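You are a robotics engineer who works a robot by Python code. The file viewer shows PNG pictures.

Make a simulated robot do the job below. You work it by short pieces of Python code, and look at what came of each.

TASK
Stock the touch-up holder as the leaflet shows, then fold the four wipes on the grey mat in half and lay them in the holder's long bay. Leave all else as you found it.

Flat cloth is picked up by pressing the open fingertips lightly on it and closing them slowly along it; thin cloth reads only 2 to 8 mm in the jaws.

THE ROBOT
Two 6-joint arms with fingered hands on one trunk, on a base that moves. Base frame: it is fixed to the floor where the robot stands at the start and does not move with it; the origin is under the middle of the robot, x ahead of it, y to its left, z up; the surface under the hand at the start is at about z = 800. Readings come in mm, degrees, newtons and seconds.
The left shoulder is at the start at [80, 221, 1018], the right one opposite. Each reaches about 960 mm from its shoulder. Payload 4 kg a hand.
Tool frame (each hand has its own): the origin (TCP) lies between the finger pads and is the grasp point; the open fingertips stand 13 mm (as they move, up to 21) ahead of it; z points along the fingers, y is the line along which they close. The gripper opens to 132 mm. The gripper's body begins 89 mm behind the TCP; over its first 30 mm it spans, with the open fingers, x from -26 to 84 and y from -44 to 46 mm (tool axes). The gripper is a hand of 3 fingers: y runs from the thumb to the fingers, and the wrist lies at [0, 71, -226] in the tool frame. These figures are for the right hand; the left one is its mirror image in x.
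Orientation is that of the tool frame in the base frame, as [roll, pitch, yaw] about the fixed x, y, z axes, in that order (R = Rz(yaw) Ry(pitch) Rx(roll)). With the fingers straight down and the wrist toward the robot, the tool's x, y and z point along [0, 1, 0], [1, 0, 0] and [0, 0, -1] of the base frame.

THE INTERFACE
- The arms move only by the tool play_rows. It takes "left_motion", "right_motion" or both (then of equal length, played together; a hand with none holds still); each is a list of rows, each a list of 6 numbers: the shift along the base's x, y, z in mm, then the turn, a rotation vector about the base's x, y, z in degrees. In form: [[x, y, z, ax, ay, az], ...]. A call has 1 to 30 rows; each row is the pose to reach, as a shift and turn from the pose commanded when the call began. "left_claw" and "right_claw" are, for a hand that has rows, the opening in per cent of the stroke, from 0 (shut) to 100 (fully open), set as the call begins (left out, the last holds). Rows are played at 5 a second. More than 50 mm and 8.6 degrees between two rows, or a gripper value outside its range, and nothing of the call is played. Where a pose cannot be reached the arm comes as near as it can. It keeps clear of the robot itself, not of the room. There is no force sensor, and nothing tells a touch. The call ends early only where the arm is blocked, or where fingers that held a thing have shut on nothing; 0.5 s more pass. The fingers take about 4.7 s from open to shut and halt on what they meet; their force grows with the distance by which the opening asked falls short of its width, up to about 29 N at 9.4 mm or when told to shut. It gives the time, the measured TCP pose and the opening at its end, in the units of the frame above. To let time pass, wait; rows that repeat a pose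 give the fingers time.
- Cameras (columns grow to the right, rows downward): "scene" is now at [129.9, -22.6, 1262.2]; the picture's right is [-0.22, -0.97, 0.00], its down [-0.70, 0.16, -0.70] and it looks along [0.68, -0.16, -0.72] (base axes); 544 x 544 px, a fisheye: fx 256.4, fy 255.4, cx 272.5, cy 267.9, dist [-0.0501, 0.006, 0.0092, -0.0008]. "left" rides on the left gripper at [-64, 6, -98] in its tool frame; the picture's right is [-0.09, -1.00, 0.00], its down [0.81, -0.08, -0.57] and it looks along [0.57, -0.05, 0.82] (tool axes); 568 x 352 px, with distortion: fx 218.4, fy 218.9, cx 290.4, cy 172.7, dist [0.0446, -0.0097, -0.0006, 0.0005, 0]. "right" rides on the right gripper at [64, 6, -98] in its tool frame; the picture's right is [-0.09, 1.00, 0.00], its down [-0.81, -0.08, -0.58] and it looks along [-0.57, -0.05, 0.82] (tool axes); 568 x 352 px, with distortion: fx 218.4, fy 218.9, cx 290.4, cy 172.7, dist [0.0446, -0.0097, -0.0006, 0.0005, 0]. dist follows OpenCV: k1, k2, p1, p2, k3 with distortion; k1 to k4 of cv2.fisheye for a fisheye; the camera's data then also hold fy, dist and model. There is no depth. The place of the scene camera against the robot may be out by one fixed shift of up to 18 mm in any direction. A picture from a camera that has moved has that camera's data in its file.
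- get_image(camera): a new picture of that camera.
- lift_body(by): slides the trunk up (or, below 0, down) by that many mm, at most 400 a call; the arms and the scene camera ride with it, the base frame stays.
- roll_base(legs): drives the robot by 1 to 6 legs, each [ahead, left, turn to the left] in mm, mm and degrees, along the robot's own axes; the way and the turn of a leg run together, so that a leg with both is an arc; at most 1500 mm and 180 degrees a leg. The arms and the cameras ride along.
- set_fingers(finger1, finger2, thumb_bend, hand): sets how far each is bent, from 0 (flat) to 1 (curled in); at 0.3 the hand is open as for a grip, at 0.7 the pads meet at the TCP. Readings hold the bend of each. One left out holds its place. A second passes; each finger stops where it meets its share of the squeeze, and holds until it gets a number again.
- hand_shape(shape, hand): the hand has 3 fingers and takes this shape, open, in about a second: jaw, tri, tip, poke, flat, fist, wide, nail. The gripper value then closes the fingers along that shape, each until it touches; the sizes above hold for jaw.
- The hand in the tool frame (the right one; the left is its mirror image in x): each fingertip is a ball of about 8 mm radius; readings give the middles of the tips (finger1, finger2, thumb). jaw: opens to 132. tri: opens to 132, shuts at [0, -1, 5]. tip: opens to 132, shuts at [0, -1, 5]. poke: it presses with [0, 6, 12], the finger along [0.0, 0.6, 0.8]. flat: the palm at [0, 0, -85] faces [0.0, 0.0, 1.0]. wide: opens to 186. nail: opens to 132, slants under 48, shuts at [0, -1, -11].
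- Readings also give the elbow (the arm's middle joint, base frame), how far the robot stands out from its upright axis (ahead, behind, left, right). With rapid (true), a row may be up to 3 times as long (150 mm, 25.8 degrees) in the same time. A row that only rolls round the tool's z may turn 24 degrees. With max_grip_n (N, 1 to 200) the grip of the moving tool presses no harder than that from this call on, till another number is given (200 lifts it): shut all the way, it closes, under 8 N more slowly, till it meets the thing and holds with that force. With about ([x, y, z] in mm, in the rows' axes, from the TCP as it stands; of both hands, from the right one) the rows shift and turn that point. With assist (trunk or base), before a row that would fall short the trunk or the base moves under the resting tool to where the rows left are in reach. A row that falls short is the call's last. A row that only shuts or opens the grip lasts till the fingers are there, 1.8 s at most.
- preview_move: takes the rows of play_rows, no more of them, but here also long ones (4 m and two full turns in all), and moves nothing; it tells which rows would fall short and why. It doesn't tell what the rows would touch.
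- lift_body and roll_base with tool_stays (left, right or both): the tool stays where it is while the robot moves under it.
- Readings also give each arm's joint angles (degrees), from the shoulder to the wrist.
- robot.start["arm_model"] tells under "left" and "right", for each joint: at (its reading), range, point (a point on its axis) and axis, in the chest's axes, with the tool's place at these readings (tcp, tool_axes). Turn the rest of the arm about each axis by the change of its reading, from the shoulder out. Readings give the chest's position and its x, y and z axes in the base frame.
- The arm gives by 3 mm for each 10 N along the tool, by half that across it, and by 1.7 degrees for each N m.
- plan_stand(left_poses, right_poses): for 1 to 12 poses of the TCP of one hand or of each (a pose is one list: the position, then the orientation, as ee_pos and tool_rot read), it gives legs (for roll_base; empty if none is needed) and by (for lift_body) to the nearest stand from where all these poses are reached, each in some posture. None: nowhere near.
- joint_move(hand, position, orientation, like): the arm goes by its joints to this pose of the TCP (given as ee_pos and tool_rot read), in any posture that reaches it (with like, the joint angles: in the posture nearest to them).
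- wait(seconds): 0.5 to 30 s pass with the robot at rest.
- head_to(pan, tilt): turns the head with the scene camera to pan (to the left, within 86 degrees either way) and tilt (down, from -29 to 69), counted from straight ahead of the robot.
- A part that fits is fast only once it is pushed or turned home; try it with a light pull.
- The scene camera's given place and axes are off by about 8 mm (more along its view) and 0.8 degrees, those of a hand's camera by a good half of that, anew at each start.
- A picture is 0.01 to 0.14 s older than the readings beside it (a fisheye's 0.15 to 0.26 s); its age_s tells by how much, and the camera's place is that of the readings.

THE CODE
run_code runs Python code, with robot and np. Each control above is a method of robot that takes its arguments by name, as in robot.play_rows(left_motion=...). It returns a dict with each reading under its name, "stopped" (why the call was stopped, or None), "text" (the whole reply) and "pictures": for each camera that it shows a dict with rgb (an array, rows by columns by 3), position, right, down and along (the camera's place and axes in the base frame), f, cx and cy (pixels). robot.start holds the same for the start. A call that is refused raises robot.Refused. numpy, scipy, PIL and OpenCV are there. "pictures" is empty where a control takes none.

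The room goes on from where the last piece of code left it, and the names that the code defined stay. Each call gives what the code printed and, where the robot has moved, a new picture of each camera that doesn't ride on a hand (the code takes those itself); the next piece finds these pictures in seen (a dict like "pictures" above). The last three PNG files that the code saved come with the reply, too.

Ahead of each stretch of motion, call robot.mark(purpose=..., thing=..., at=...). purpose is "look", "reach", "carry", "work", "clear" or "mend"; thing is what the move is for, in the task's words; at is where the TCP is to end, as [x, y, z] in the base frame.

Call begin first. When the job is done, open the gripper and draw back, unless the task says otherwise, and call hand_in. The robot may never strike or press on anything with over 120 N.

Request:
begin()

```text
The code runs in /workdir/runs/start0.
t: 0.0
left_ee_pos: [373.4, 220.9, 462.2]
left_tool_rot: [122.9, 0.1, 90.1]
left_opening: 131.8
left_shape: jaw
left_bend: [0.3, 0.3, 0.3]
left_fingertips: [[-12.1, 74.1, 5.5], [11.1, 74.2, 5.1], [0.5, -75.1, 3.6]]
left_joint angles: [0.0, -37.6, 0.0, 125.1, 0.1, -70.2, 0.1]
left_elbow: [-119.0, 221.0, 698.0]
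right_ee_pos: [254.1, -226.5, 1072.1]
right_tool_rot: [-179.9, 0.0, 90.0]
right_opening: 131.8
right_shape: jaw
right_bend: [0.3, 0.3, 0.3]
right_fingertips: [[10.7, 74.4, 5.2], [-11.9, 73.8, 5.3], [-0.2, -75.1, 4.0]]
right_joint angles: [1.3, 78.5, 0.0, 130.3, 0.9, 111.2, -0.7]
right_elbow: [455.0, -229.0, 980.0]
trunk travel left (down, up): [-270.0, 570.0]
robot x, y, heading: [0.2, 1.4, 0.0]
stands out: [530.0, 290.0, 290.0, 290.0]
chest position: [1.5, 0.0, 1017.6]
chest axes: [[1.0, 0.0, -0.0015], [0.0, 1.0, 0.0], [0.0015, 0.0, 1.0]]
head pan, tilt: [-12.9, 45.7]
at 0 s; pictures: scene
```

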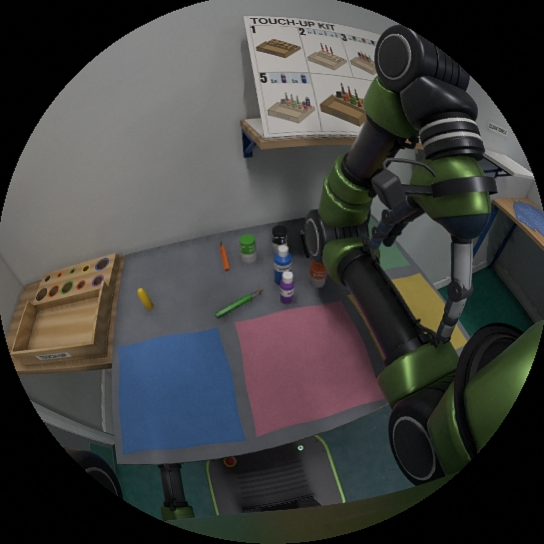

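```python
import numpy as np, cv2, json
from PIL import Image
print(robot.start.keys())
print(robot.start['arm_model'])
for k,v in robot.start['pictures'].items():
    print(k,{a:b for a,b in v.items() if a!='rgb'})
def save(p,name,scale=2,crop=None):
    im=p['rgb'] if isinstance(p,dict) else p
    if crop: im=im[crop[1]:crop[3],crop[0]:crop[2]]
    im=cv2.resize(im,None,fx=scale,fy=scale,interpolation=cv2.INTER_CUBIC)
    Image.fromarray(im).save(name)
r=robot.get_image(camera='right'); print(r.keys()); pr0=r['pictures']['right']
print({a:b for a,b in pr0.items() if a!='rgb'})
ps0=robot.start['pictures']['scene']
save(pr0,'r0.png')
save(ps0,'s0.png',2.5)
pl0=robot.get_image(camera='left')['pictures']['left']
save(pl0,'l0.png')
```

```text
dict_keys(['stopped', 'text', 't', 'left_ee_pos', 'left_tool_rot', 'left_opening', 'left_shape', 'left_bend', 'left_fingertips', 'left_joint angles', 'left_elbow', 'right_ee_pos', 'right_tool_rot', 'right_opening', 'right_shape', 'right_bend', 'right_fingertips', 'right_joint angles', 'right_elbow', 'trunk travel left (down, up)', 'robot x, y, heading', 'stands out', 'chest position', 'chest axes', 'head pan, tilt', 'pictures', 'arm_model'])
{'left': {'at': [0.03, -37.6, 0.0, 125.05, 0.07, -70.23, 0.09], 'range': [[-107.0, 107.0], [-66.0, 124.0], [0.0, 0.0], [2.0, 147.0], [-164.0, 164.0], [-115.0, 115.0], [-172.0, 172.0]], 'point': [[78.3, 220.9, 103.9], [78.5, 220.9, 0.2], [10.0, 220.8, -89.0], [-119.7, 220.8, -320.3], [-12.0, 220.8, -362.9], [220.3, 220.9, -372.9], [241.2, 220.9, -439.7]], 'axis': [[-0.0015, 0.0, 1.0], [0.0005, -1.0, 0.0], [0.0, 0.0, 0.0], [0.0005, -1.0, 0.0], [-0.9991, -0.0005, 0.0429], [0.0006, -1.0, 0.0013], [-0.2975, 0.001, 0.9547]], 'slides': [False, False, False, False, False, False, False], 'tcp': [372.0, 220.9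, -554.3], 'tool_axes': [[-0.002, 1.0, -0.0017], [0.5401, 0.0025, 0.8416], [0.8416, 0.0008, -0.5401]]}, 'right': {'at': [1.32, 78.52, 0.0, 130.32, 0.89, 111.16, -0.65], 'range': [[-107.0, 107.0], [-66.0, 124.0], [0.0, 0.0], [2.0, 147.0], [-164.0, 164.0], [-115.0, 115.0], [-172.0, 172.0]], 'point': [[78.3, -220.8, 103.9], [78.5, -220.8, 0.3], [188.8, -223.3, -22.0], [453.5, -229.4, -36.6], [433.8, -229.0, 77.5], [321.3, -226.4, 281.1], [276.4, -226.4, 227.4]], 'axis': [[0.0015, 0.0, -1.0], [-0.0231, -0.9997, 0.0], [0.0, 0.0, 0.0], [-0.0231, -0.9997, 0.0], [-0.4836, 0.0112, 0.8752], [-0.0094, -0.9999, 0.0076], [-0.6416, 0.0002, -0.767]], 'slides': [False, False, False, False, False, False, False], 'tcp': [250.9, -226.4, 55.4], 'tool_axes': [[0.0007, 1.0, -0.0003], [1.0, -0.0007, 0.0015], [0.0015, -0.0003, -1.0]]}}
scene {'position': array([ 129.9,  -22.6, 1262.2]), 'right': array([-2.238e-01, -9.746e-01,  3.000e-04]), 'down': array([-0.6989,  0.1603, -0.697 ]), 'along': array([ 0.6793, -0.1562, -0.7171]), 'f': 256.4, 'cx': 272.5, 'cy': 267.9, 'fy': 255.4, 'dist': array([-0.0501,  0.006 ,  0.0092, -0.0008]), 'model': 'fisheye', 'age_s': 0.203}
right {'position': array([ 259.8, -162.7, 1169.6]), 'right': array([ 9.957e-01, -9.240e-02, -4.000e-04]), 'down': array([-0.0754, -0.8147,  0.575 ]), 'along': array([-0.0535, -0.5726, -0.8182]), 'f': 218.4, 'cx': 290.4, 'cy': 172.7, 'fy': 218.9, 'dist': array([ 0.0446, -0.0097, -0.0006,  0.0005,  0.    ]), 'model': 'radial', 'age_s': 0.115}
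left {'position': array([294.8, 156.6, 520.7]), 'right': array([-0.5391, -0.0953, -0.8368]), 'down': array([-0.527 ,  0.8132,  0.2468]), 'along': array([ 0.657 ,  0.5741, -0.4886]), 'f': 218.4, 'cx': 290.4, 'cy': 172.7, 'fy': 218.9, 'dist': array([ 0.0446, -0.0097, -0.0006,  0.0005,  0.    ]), 'model': 'radial', 'age_s': 0.11}
dict_keys(['stopped', 'text', 'taken', 'pictures'])
{'position': array([ 259.8, -162.7, 1169.6]), 'right': array([ 9.957e-01, -9.240e-02, -4.000e-04]), 'down': array([-0.0754, -0.8147,  0.575 ]), 'along': array([-0.0535, -0.5726, -0.8182]), 'f': 218.4, 'cx': 290.4, 'cy': 172.7, 'fy': 218.9, 'dist': array([ 0.0446, -0.0097, -0.0006,  0.0005,  0.    ]), 'model': 'radial', 'age_s': 0.115}
at 0 s; pictures: r0.png, s0.png, l0.png
```

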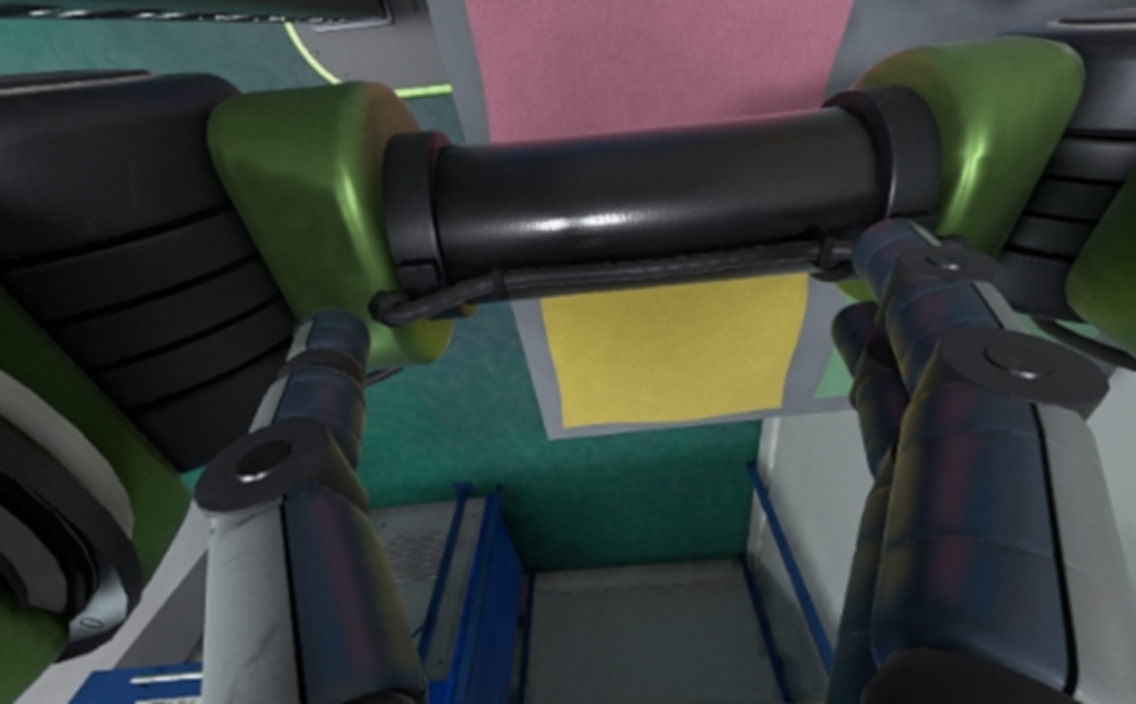

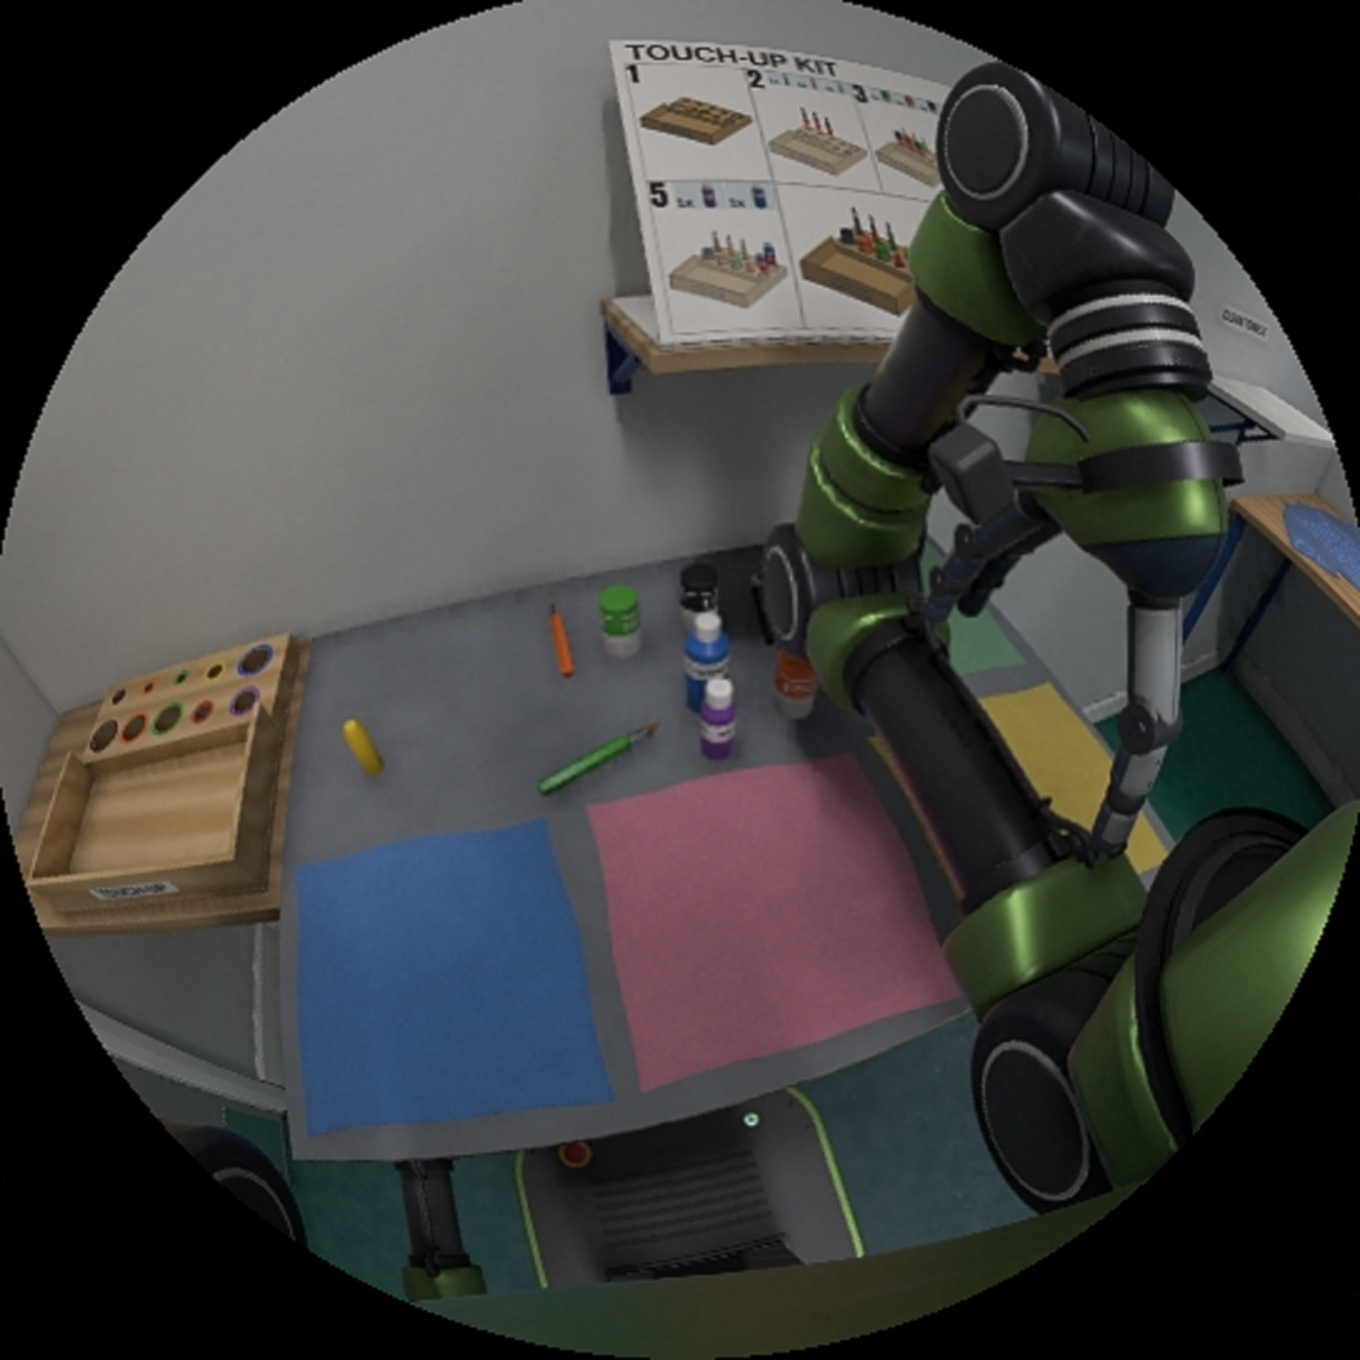

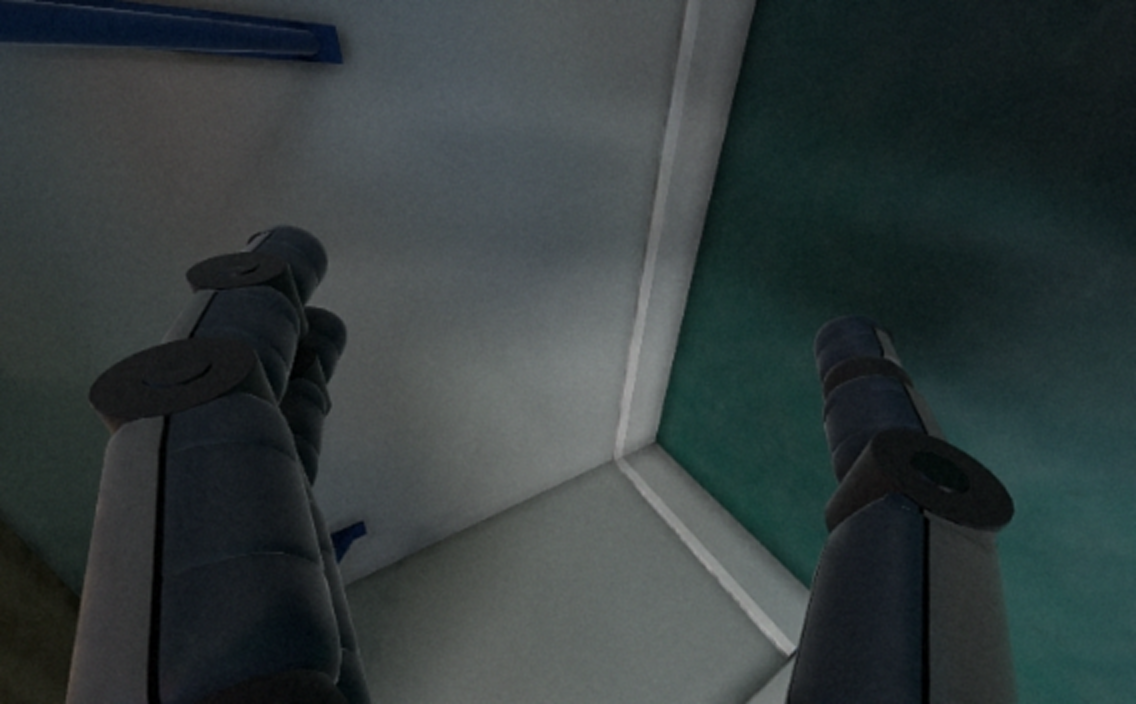

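```python
from scipy.spatial.transform import Rotation as Rot
def camR(p): return np.stack([p['right'],p['down'],p['along']],1)
def proj(p,X):
    X=np.asarray(X,float); sh=X.shape[:-1]
    c=(X.reshape(-1,3)-p['position'])@camR(p)
    d=p['dist']
    if p['model']=='fisheye':
        r=np.hypot(c[:,0],c[:,1]); th=np.arctan2(r,c[:,2])
        td=th*(1+d[0]*th**2+d[1]*th**4+d[2]*th**6+d[3]*th**8)
        s=td/np.maximum(r,1e-9); u=c[:,0]*s; v=c[:,1]*s
    else:
        z=np.where(c[:,2]>1e-3,c[:,2],np.nan)
        x=c[:,0]/z;y=c[:,1]/z;r2=x*x+y*y
        r2c=np.where(r2<4,r2,np.nan)
        k=1+d[0]*r2c+d[1]*r2c**2+d[4]*r2c**3
        u=x*k+2*d[2]*x*y+d[3]*(r2+2*x*x); v=y*k+d[2]*(r2+2*y*y)+2*d[3]*x*y
    return np.stack([u*p['f']+p['cx'],v*p['fy']+p['cy']],1).reshape(sh+(2,))
def ray(p,uv):
    uv=np.asarray(uv,float).reshape(-1,2); d=p['dist']
    x=(uv[:,0]-p['cx'])/p['f']; y=(uv[:,1]-p['cy'])/p['fy']
    if p['model']=='fisheye':
        td=np.hypot(x,y); th=td.copy()
        for i in range(30): th=td/(1+d[0]*th**2+d[1]*th**4+d[2]*th**6+d[3]*th**8)
        s=np.sin(th)/np.maximum(td,1e-9); c=np.stack([x*s,y*s,np.cos(th)],1)
    else:
        a=x.copy();b=y.copy()
        for i in range(30):
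            r2=a*a+b*b;k=1+d[0]*r2+d[1]*r2**2+d[4]*r2**3
            a,b=(x-2*d[2]*a*b-d[3]*(r2+2*a*a))/k,(y-d[2]*(r2+2*b*b)-2*d[3]*a*b)/k
        c=np.stack([a,b,np.ones_like(a)],1); c/=np.linalg.norm(c,axis=1)[:,None]
    return c@camR(p).T
def onz(p,uv,z=800):
    r=ray(p,uv); t=(z-p['position'][2])/r[:,2]
    return np.round(p['position']+r*t[:,None],1)
def tri(obs):
    A=np.zeros((3,3));b=np.zeros(3)
    for p,uv in obs:
        r=ray(p,uv)[0]; M=np.eye(3)-np.outer(r,r);A+=M;b+=M@p['position']
    X=np.linalg.solve(A,b)
    return np.round(X,1),[np.round(proj(p,X)-np.array(uv),1).tolist() for p,uv in obs]
def ortho(p,name,xr,yr,z=800,s=1.0,grid=50,gain=1.0):
    xs=np.arange(xr[1],xr[0],-1/s); ys=np.arange(yr[1],yr[0],-1/s)
    X,Y=np.meshgrid(xs,ys,indexing='ij')
    uv=proj(p,np.stack([X,Y,np.full_like(X,z)],-1)); uv=np.nan_to_num(uv,nan=-10).astype(np.float32)
    im=cv2.remap(p['rgb'],uv[...,0],uv[...,1],cv2.INTER_CUBIC)
    im=np.clip(im.astype(float)*gain,0,255).astype(np.uint8)
    raw=im.copy()
    if grid:
        ov=im.copy()
        for x in np.arange(np.ceil(xr[0]/grid)*grid,xr[1],grid):
            r=int(round((xr[1]-x)*s)); cv2.line(ov,(0,r),(im.shape[1],r),(255,255,255),1)
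        for y in np.arange(np.ceil(yr[0]/grid)*grid,yr[1],grid):
            c=int(round((yr[1]-y)*s)); cv2.line(ov,(c,0),(c,im.shape[0]),(255,255,255),1)
        im=cv2.addWeighted(ov,0.25,im,0.75,0)
        for x in np.arange(np.ceil(xr[0]/grid)*grid,xr[1],grid):
            r=int(round((xr[1]-x)*s)); cv2.putText(im,str(int(x)),(0,r),0,0.4,(255,255,0),1)
        for y in np.arange(np.ceil(yr[0]/grid)*grid,yr[1],grid):
            c=int(round((yr[1]-y)*s)); cv2.putText(im,str(int(y)),(c,10),0,0.4,(255,255,0),1)
    if name: Image.fromarray(im).save(name)
    return raw
def zoom(p,name,crop,s=6,gain=1.0,tick=10):
    im=p['rgb'][crop[1]:crop[3],crop[0]:crop[2]]
    im=cv2.resize(im,None,fx=s,fy=s,interpolation=cv2.INTER_CUBIC)
    im=np.clip(im.astype(float)*gain,0,255).astype(np.uint8)
    if tick:
        for u in range(-(-crop[0]//tick)*tick,crop[2],tick):
            c=int((u-crop[0]+.5)*s); cv2.line(im,(c,0),(c,6),(255,255,0),1); cv2.putText(im,str(u),(c-10,18),0,0.35,(255,255,0),1)
        for v in range(-(-crop[1]//tick)*tick,crop[3],tick):
            r=int((v-crop[1]+.5)*s); cv2.line(im,(0,r),(6,r),(255,255,0),1); cv2.putText(im,str(v),(8,r+4),0,0.35,(255,255,0),1)
    if name: Image.fromarray(im).save(name)
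    return im
ortho(ps0,'o0.png',(100,850),(-650,700),800,1.0,gain=1.4)
zoom(ps0,'z1.png',(235,5,395,145),8,1.3)
zoom(ps0,'z2.png',(0,240,160,380),8,1.5)
```

```text
at 0 s; pictures: o0.png, z1.png, z2.png
```

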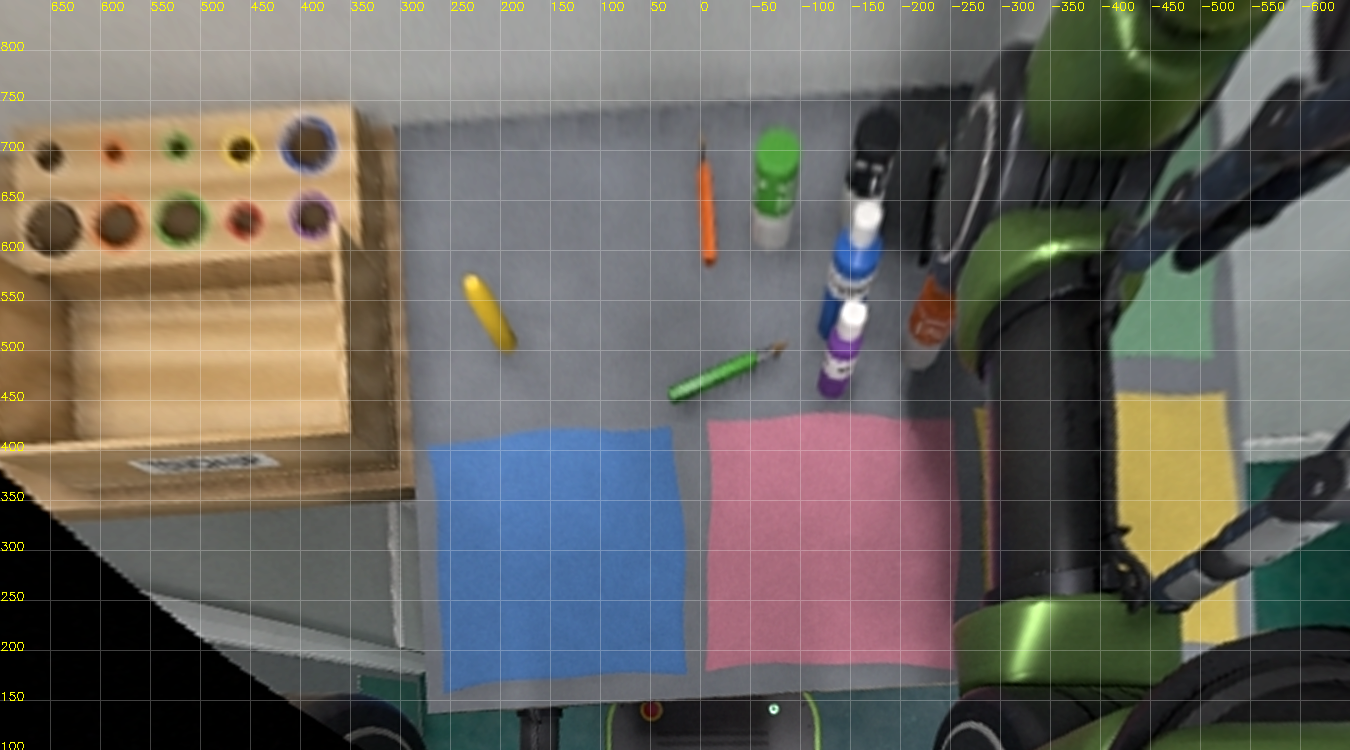

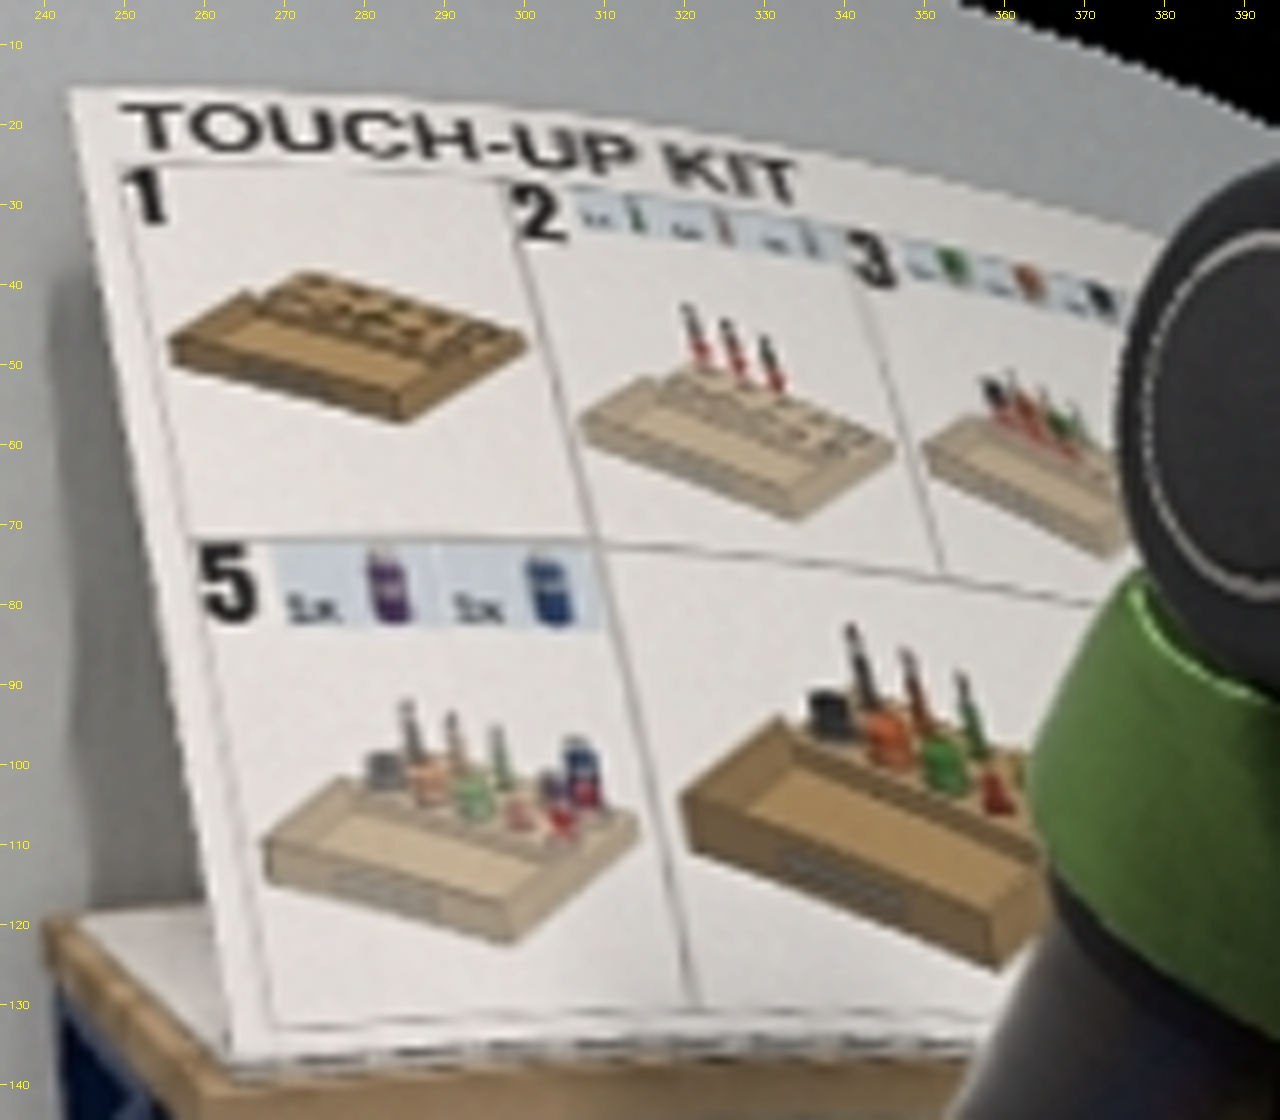

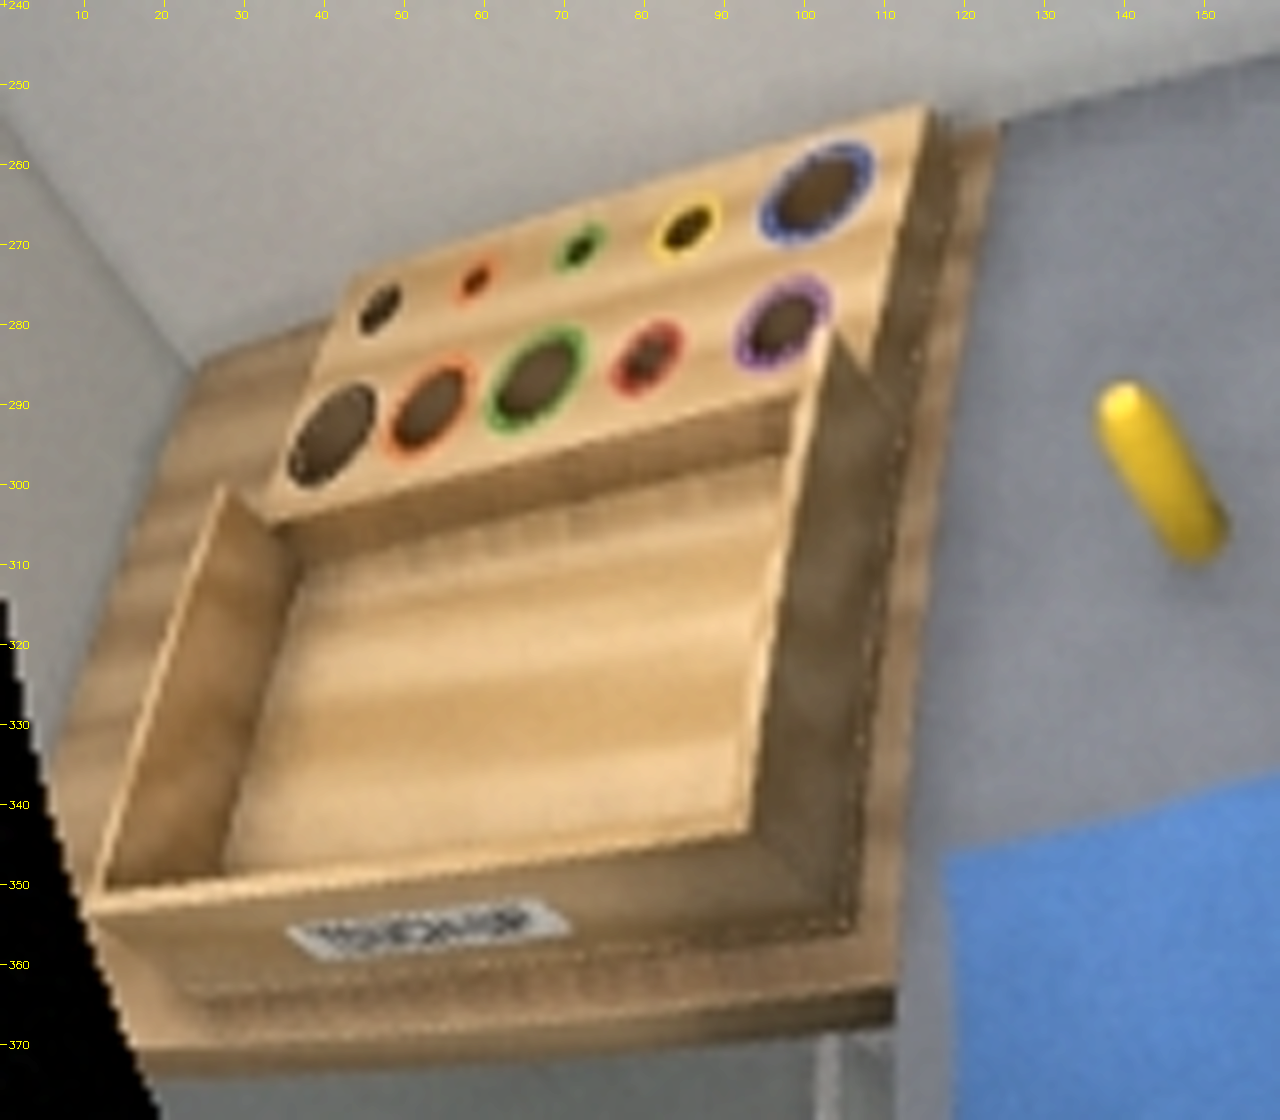

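```python
AM=robot.start['arm_model']
def Rof(rpy): return Rot.from_euler('xyz',rpy,degrees=True).as_matrix()
def rpyof(R): return Rot.from_matrix(R).as_euler('xyz',degrees=True)
def fk_chest(h,q):
    m=AM[h]; R=np.eye(3); t=np.zeros(3); pts=[]; axs=[]
    for i in range(7):
        a=np.array(m['axis'][i],float); p=np.array(m['point'][i],float)
        pts.append(R@p+t); axs.append(R@a)
        if np.linalg.norm(a)<.5: continue
        Ri=Rot.from_rotvec(a/np.linalg.norm(a)*np.radians(q[i]-m['at'][i])).as_matrix()
        t=R@(p-Ri@p)+t; R=R@Ri
    return R@np.array(m['tcp'])+t, R@np.array(m['tool_axes']).T, np.array(pts), np.array(axs)
def chest(x=0,y=0,hd=0,z=1017.6):
    R=Rot.from_euler('z',hd,degrees=True).as_matrix()
    return np.array([x,y,z])+R@np.array([1.5,0,0]),R
def chest_of(r): return np.array(r['chest position']),np.array(r['chest axes']).T
def fk(h,q,C):
    p,R,pts,axs=fk_chest(h,q)
    return C[1]@p+C[0],C[1]@R,pts@C[1].T+C[0],axs@C[1].T
IDX=[0,1,3,4,5,6]
def ik(h,P,R,C,q0,it=100):
    q=np.array(q0,float); rg=np.array(AM[h]['range'],float)
    for k in range(it):
        p,Rr,pts,axs=fk(h,q,C)
        e=np.r_[(np.array(P)-p)/300,Rot.from_matrix(R@Rr.T).as_rotvec()]
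        if np.linalg.norm(e)<2e-4: break
        J=np.array([np.r_[np.cross(axs[i],p-pts[i])/300,axs[i]] for i in IDX]).T
        dq=J.T@np.linalg.solve(J@J.T+1e-3*np.eye(6),e)
        n=np.abs(dq).max()
        if n>.35: dq*=.35/n
        q[IDX]+=np.degrees(dq); q=np.clip(q,rg[:,0],rg[:,1])
    return q,np.linalg.norm(e[:3])*300+np.degrees(np.linalg.norm(e[3:]))
def ik_all(h,P,R,C):
    out=[]
    for j1 in (-40,40):
      for j5,j6,j7 in ((0,60,0),(0,-60,0),(120,-60,120),(-120,-60,-120),(90,60,-90),(-90,60,90),(120,-60,-120),(-120,-60,120)):
        q,e=ik(h,P,R,C,[j1,20,0,80,j5,j6,j7],60)
        if e<1 and not any(np.abs(q-o).max()<3 for o in out): out.append(q)
    return out
np.set_printoptions(precision=1,suppress=True,linewidth=170)
st=robot.start
for h in('left','right'):
    p,R,pts,axs=fk(h,st[h+'_joint angles'],chest_of(st)); print(h,p,rpyof(R)); print(pts)
    print(np.round((pts-p)@R))
# wall line
w=onz(ps0,[[124.5,255],[160,246.5],[220,231],[300,218.5],[24,284.5]]);print(w)
def onplane(p,uv,P0,n):
    r=ray(p,uv); t=((np.array(P0)-p['position'])@n)/(r@n); return p['position']+r*t[:,None]
d=w[3]-w[0]; nw=np.array([-d[1],d[0],0]); nw/=np.linalg.norm(nw); print(nw*100)
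a=onplane(ps0,[[240.5,120],[243,15.5],[246,157]],w[0],nw); print(a)
print(onz(ps0,[[260,140],[350,138],[263,136.5]],a[0,2]))
print(onz(ps0,[[6,335],[111,362],[117.5,464],[390,403]]))
```

```text
left [373.  220.7 463.3] [122.7   0.1  90.1]
[[  80.   220.9 1121.4]
 [  80.   220.9 1017.7]
 [  11.4  220.8  928.6]
 [-118.7  220.9  697.5]
 [ -11.   220.8  654.8]
 [ 221.3  220.8  644.7]
 [ 242.2  220.8  577.9]]
[[  -1.  396. -602.]
 [  -1.  308. -546.]
 [  -0.  196. -556.]
 [   1.  -68. -540.]
 [   0.  -46. -427.]
 [  -0.   71. -226.]
 [   0.   26. -172.]]
right [ 252.7 -226.3 1072.6] [-180.   -0.   90.]
[[  80.  -220.8 1121.4]
 [  80.  -220.8 1017.8]
 [ 190.3 -223.3  995.3]
 [ 454.9 -229.3  980.2]
 [ 435.5 -228.9 1094.3]
 [ 323.4 -226.3 1298.2]
 [ 278.5 -226.3 1244.5]]
[[   6. -173.  -49.]
 [   6. -173.   55.]
 [   3.  -62.   77.]
 [  -3.  202.   92.]
 [  -3.  183.  -22.]
 [  -0.   71. -226.]
 [  -0.   26. -172.]]
[[ 723.4  307.4  800. ]
 [ 730.2  184.5  800. ]
 [ 754.5   -4.1  800. ]
 [ 761.9 -257.3  800. ]
 [ 689.9  795.4  800. ]]
[99.8  6.8  0. ]
[[ 750.3  -87.  1131.8]
 [ 751.2  -99.7 1408. ]
 [ 750.9  -96.2 1028.5]]
[[ 557.2  -98.8 1131.8]
 [ 562.5 -275.7 1131.8]
 [ 578.8 -108.2 1131.8]]
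[[ 465.1  777.8  800. ]
 [ 365.   287.2  800. ]
 [ 135.7  270.9  800. ]
 [ 166.  -261.   800. ]]
at 0 s; pictures: none, as the robot has not moved
```

```python
from scipy.spatial.transform import Slerp
S=dict(robot.start)
CMD={h:[np.array(S[h+'_ee_pos'],float),Rof(S[h+'_tool_rot'])] for h in('left','right')}
def upd(r):
    for k,v in r.items():
        if k not in('pictures','text'): S[k]=v
    if r.get('stopped'): print('STOPPED:',r['stopped'])
    return r
def meas(h): return np.array(S[h+'_ee_pos'],float),Rof(S[h+'_tool_rot'])
def sync(*hs):
    for h in hs or ('left','right'): CMD[h]=list(meas(h))
def show(h):
    p,R=meas(h)
    print(h,'t',S['t'],'pos',p,'rot',S[h+'_tool_rot'],'open',S[h+'_opening'],'| err',p-CMD[h][0],np.degrees(Rot.from_matrix(R@CMD[h][1].T).as_rotvec()),'q',S[h+'_joint angles'],'chest',S['chest position'])
def rows_of(h,poses):
    p0,R0=CMD[h]
    return [list(map(float,np.r_[np.array(p)-p0,np.degrees(Rot.from_matrix(R@R0.T).as_rotvec())])) for p,R in poses]
def play(left=None,right=None,lc=None,rc=None,**kw):
    n=len(left if left is not None else right); r=None
    k=-(-n//30); cuts=[round(i*n/k) for i in range(k+1)]
    for a,b in zip(cuts[:-1],cuts[1:]):
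        args=dict(kw)
        if left is not None:
            args['left_motion']=rows_of('left',left[a:b])
            if lc is not None and a==0: args['left_claw']=lc
        if right is not None:
            args['right_motion']=rows_of('right',right[a:b])
            if rc is not None and a==0: args['right_claw']=rc
        r=upd(robot.play_rows(**args))
        if r['stopped']:
            print(r['text'][:600])
            for h,x in(('left',left),('right',right)):
                if x is not None: sync(h)
            return r
        if left is not None: CMD['left']=[np.array(left[b-1][0],float),left[b-1][1]]
        if right is not None: CMD['right']=[np.array(right[b-1][0],float),right[b-1][1]]
    return r
def pic(c):
    return robot.get_image(camera=c)['pictures'][c]
def Rz(a): return Rot.from_euler('z',a,degrees=True).as_matrix()
p0,R0=CMD['right']; sh=np.array([80,-221,0.])
n=6; ss=(1-np.cos(np.pi*np.arange(1,n+1)/n))/2*0.5+0.5*np.arange(1,n+1)/n
poses=[(sh+Rz(-38*s)@(p0-sh),Rz(-38*s)@R0) for s in ss]
print(robot.preview_move(right_motion=rows_of('right',poses))['text'])
robot.mark(purpose='look',thing='leaflet and parts on the mat',at=list(map(float,poses[-1][0])))
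r=play(right=poses); show('right'); print(r['text'])
ps1=pic('scene')
ortho(ps1,'o1.png',(100,850),(-650,100),800,1.6,gain=1.5)
save(ps1,'s1.png',2.5)
```

```text
every row is in reach
right fingertips at the last pose, as now bent (base frame): [[278.0, -369.0, 1067.0], [264.0, -387.0, 1067.0], [154.0, -286.0, 1069.0]]
right t 2.4 pos [ 213.3 -332.5 1072.8] rot [-180.0, 0.0, 52.0] open 131.8 | err [-0.5  0.   0.7] [-0.1 -0.1  0. ] q [39.5, 78.7, 0.0, 130.3, 1.0, 111.1, -0.8] chest [1.2, -0.8, 1017.7]
t: 2.4
left_ee_pos: [373.4, 220.8, 462.4]
left_tool_rot: [122.9, 0.1, 90.1]
left_opening: 131.8
left_shape: jaw
left_bend: [0.3, 0.3, 0.3]
left_fingertips: [[-12.1, 74.1, 5.5], [11.1, 74.2, 5.1], [0.5, -75.1, 3.6]]
left_joint angles: [0.1, -37.5, 0.0, 125.0, 0.1, -70.4, 0.0]
left_elbow: [-118.0, 220.0, 697.0]
right_ee_pos: [213.3, -332.5, 1072.8]
right_tool_rot: [-180.0, 0.0, 52.0]
right_opening: 131.8
right_shape: jaw
right_bend: [0.3, 0.3, 0.3]
right_fingertips: [[10.7, 74.4, 5.2], [-11.9, 73.8, 5.3], [-0.2, -75.1, 4.0]]
right_joint angles: [39.5, 78.7, 0.0, 130.3, 1.0, 111.1, -0.8]
right_elbow: [370.0, -459.0, 981.0]
right joints allow a turn about the tool's z of: [90.0, -80.0]
trunk travel left (down, up): [-270.0, 570.0]
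robot x, y, heading: [0.2, 1.4, 0.0]
stands out: [450.0, 290.0, 290.0, 540.0]
chest position: [1.2, -0.8, 1017.7]
chest axes: [[1.0, -0.0001, -0.0012], [0.0001, 1.0, 0.0008], [0.0012, -0.0008, 1.0]]
head pan, tilt: [-12.9, 45.7]
at 2 s; pictures: scene, o1.png, s1.png
```

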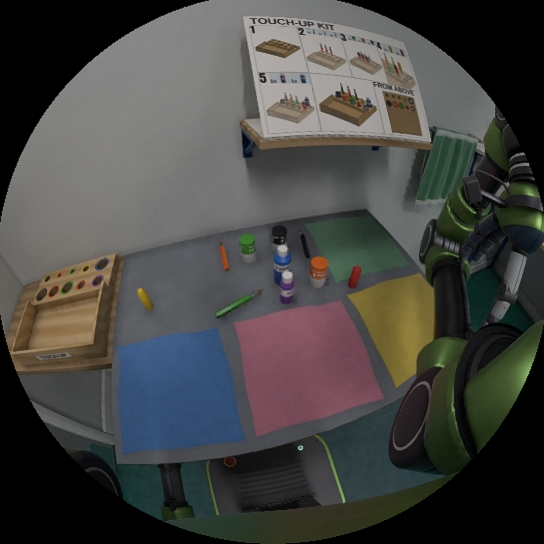

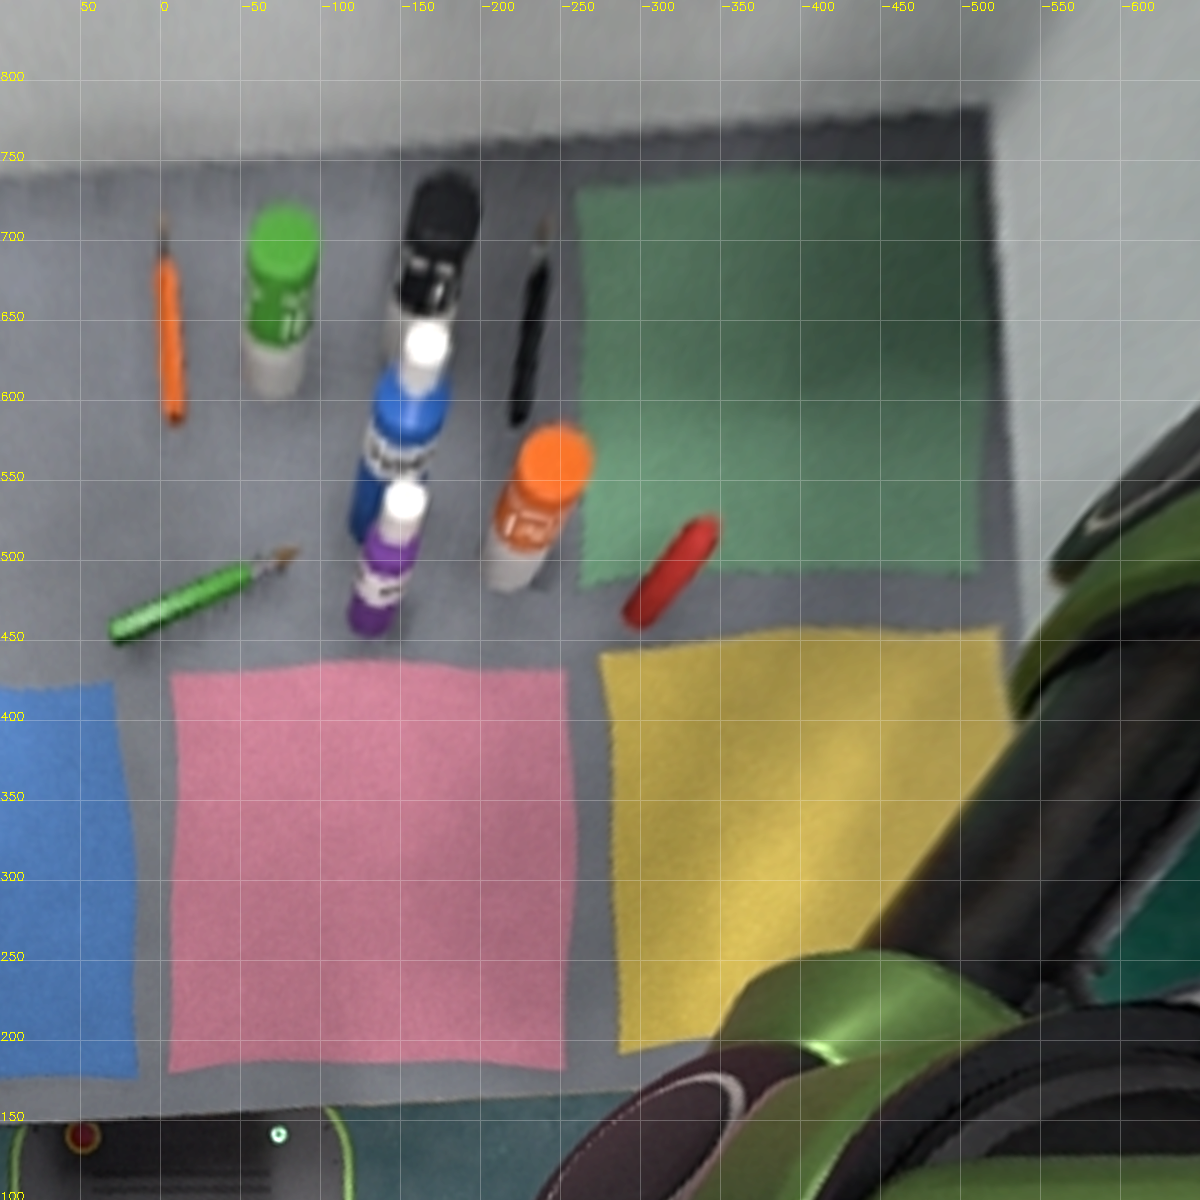

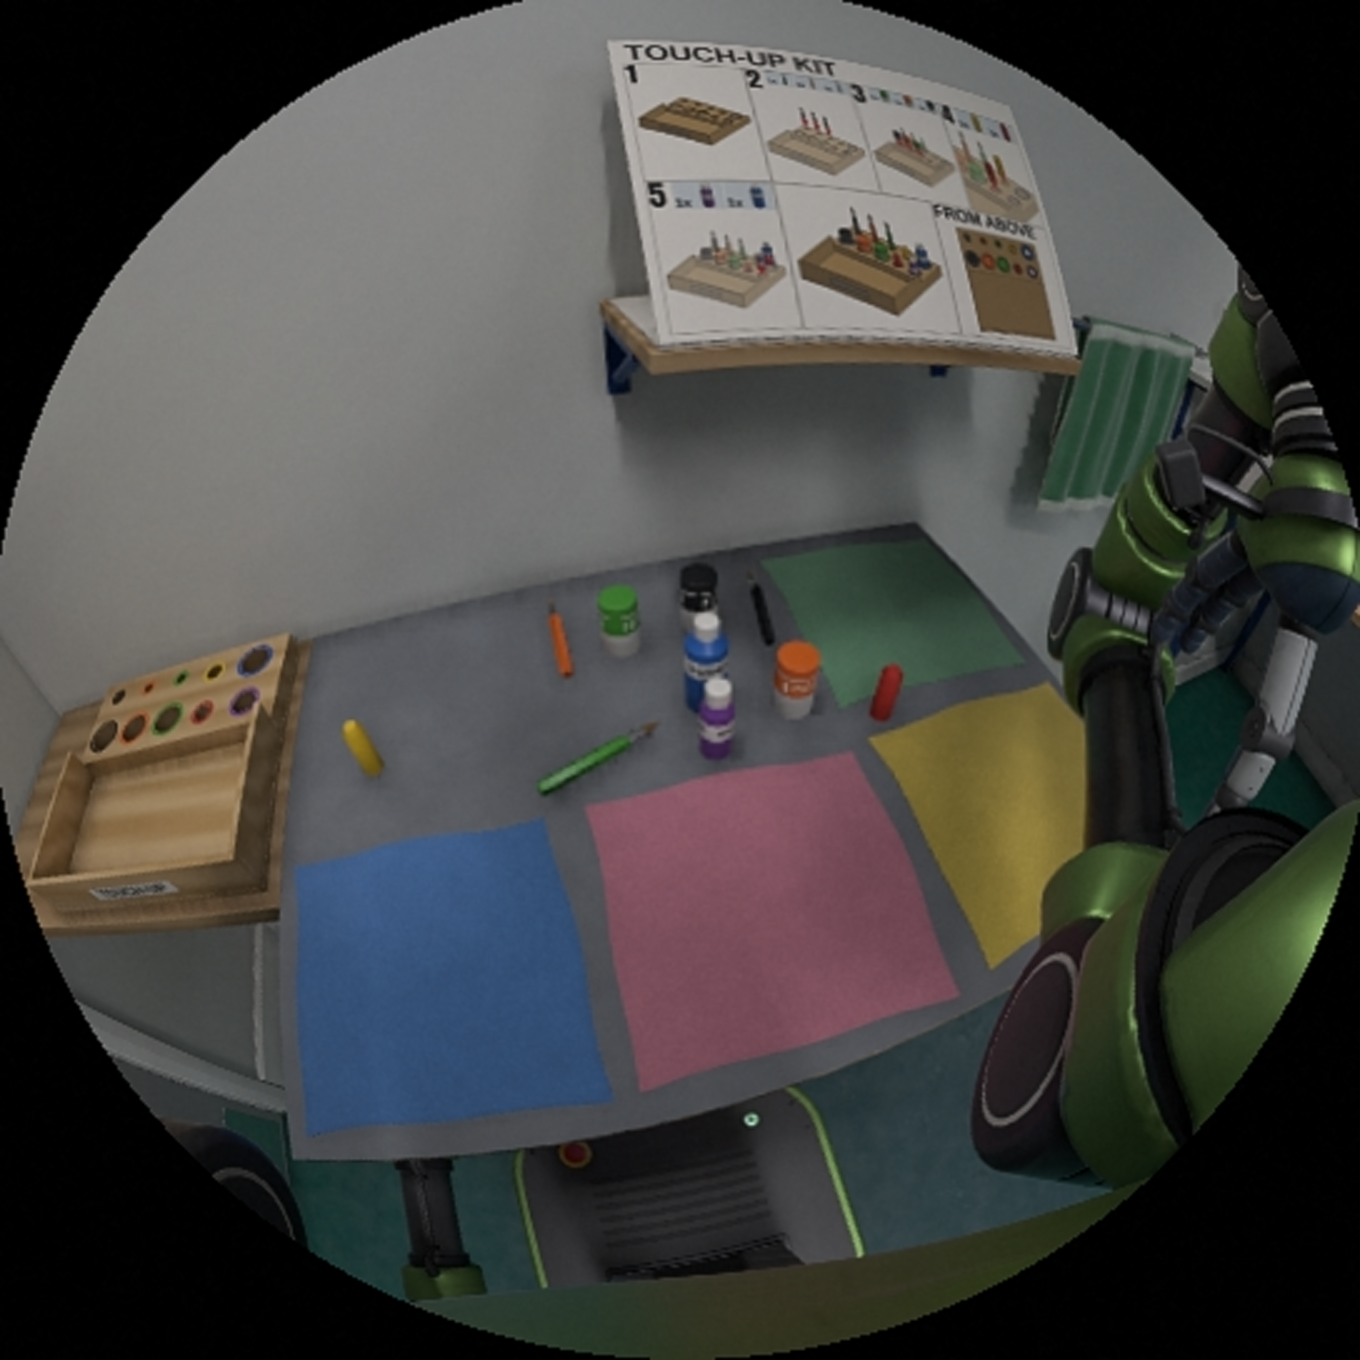

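```python
def avgpic(c,n=6):
    ps=[pic(c) for i in range(n)]
    p=dict(ps[-1]); p['rgb']=np.mean([q['rgb'].astype(float) for q in ps],0).round().astype(np.uint8)
    p['sd']=np.std([q['rgb'].astype(float) for q in ps],0).mean()
    return p
ps1=avgpic('scene'); print(ps1['sd'])
def quad(p,corners,name,W,H,gain=1.3):
    r=ray(p,corners); m=r.mean(0); m/=np.linalg.norm(m)
    e1=np.cross(m,[0,0,1]);e1/=np.linalg.norm(e1);e2=np.cross(m,e1)
    q=np.stack([r@e1/(r@m),r@e2/(r@m)],1).astype(np.float32)
    Hm=cv2.getPerspectiveTransform(np.float32([[0,0],[W,0],[W,H],[0,H]]),q)
    g=np.stack(np.meshgrid(np.arange(W),np.arange(H)),-1).astype(np.float32)
    a=cv2.perspectiveTransform(g,Hm)
    X=p['position']+1000*(m+a[...,:1]*e1+a[...,1:]*e2)
    uv=proj(p,X).astype(np.float32)
    im=cv2.remap(p['rgb'],uv[...,0],uv[...,1],cv2.INTER_LANCZOS4)
    Image.fromarray(np.clip(im*gain,0,255).astype(np.uint8)).save(name)
quad(ps1,[[242,15],[403,41],[431,142],[262,137]],'leaf.png',1500,1000)
zoom(ps1,'z1.png',(200,215,380,325),8,1.6)
```

```text
0.6178230738586946
at 2 s; pictures: leaf.png, z1.png
```

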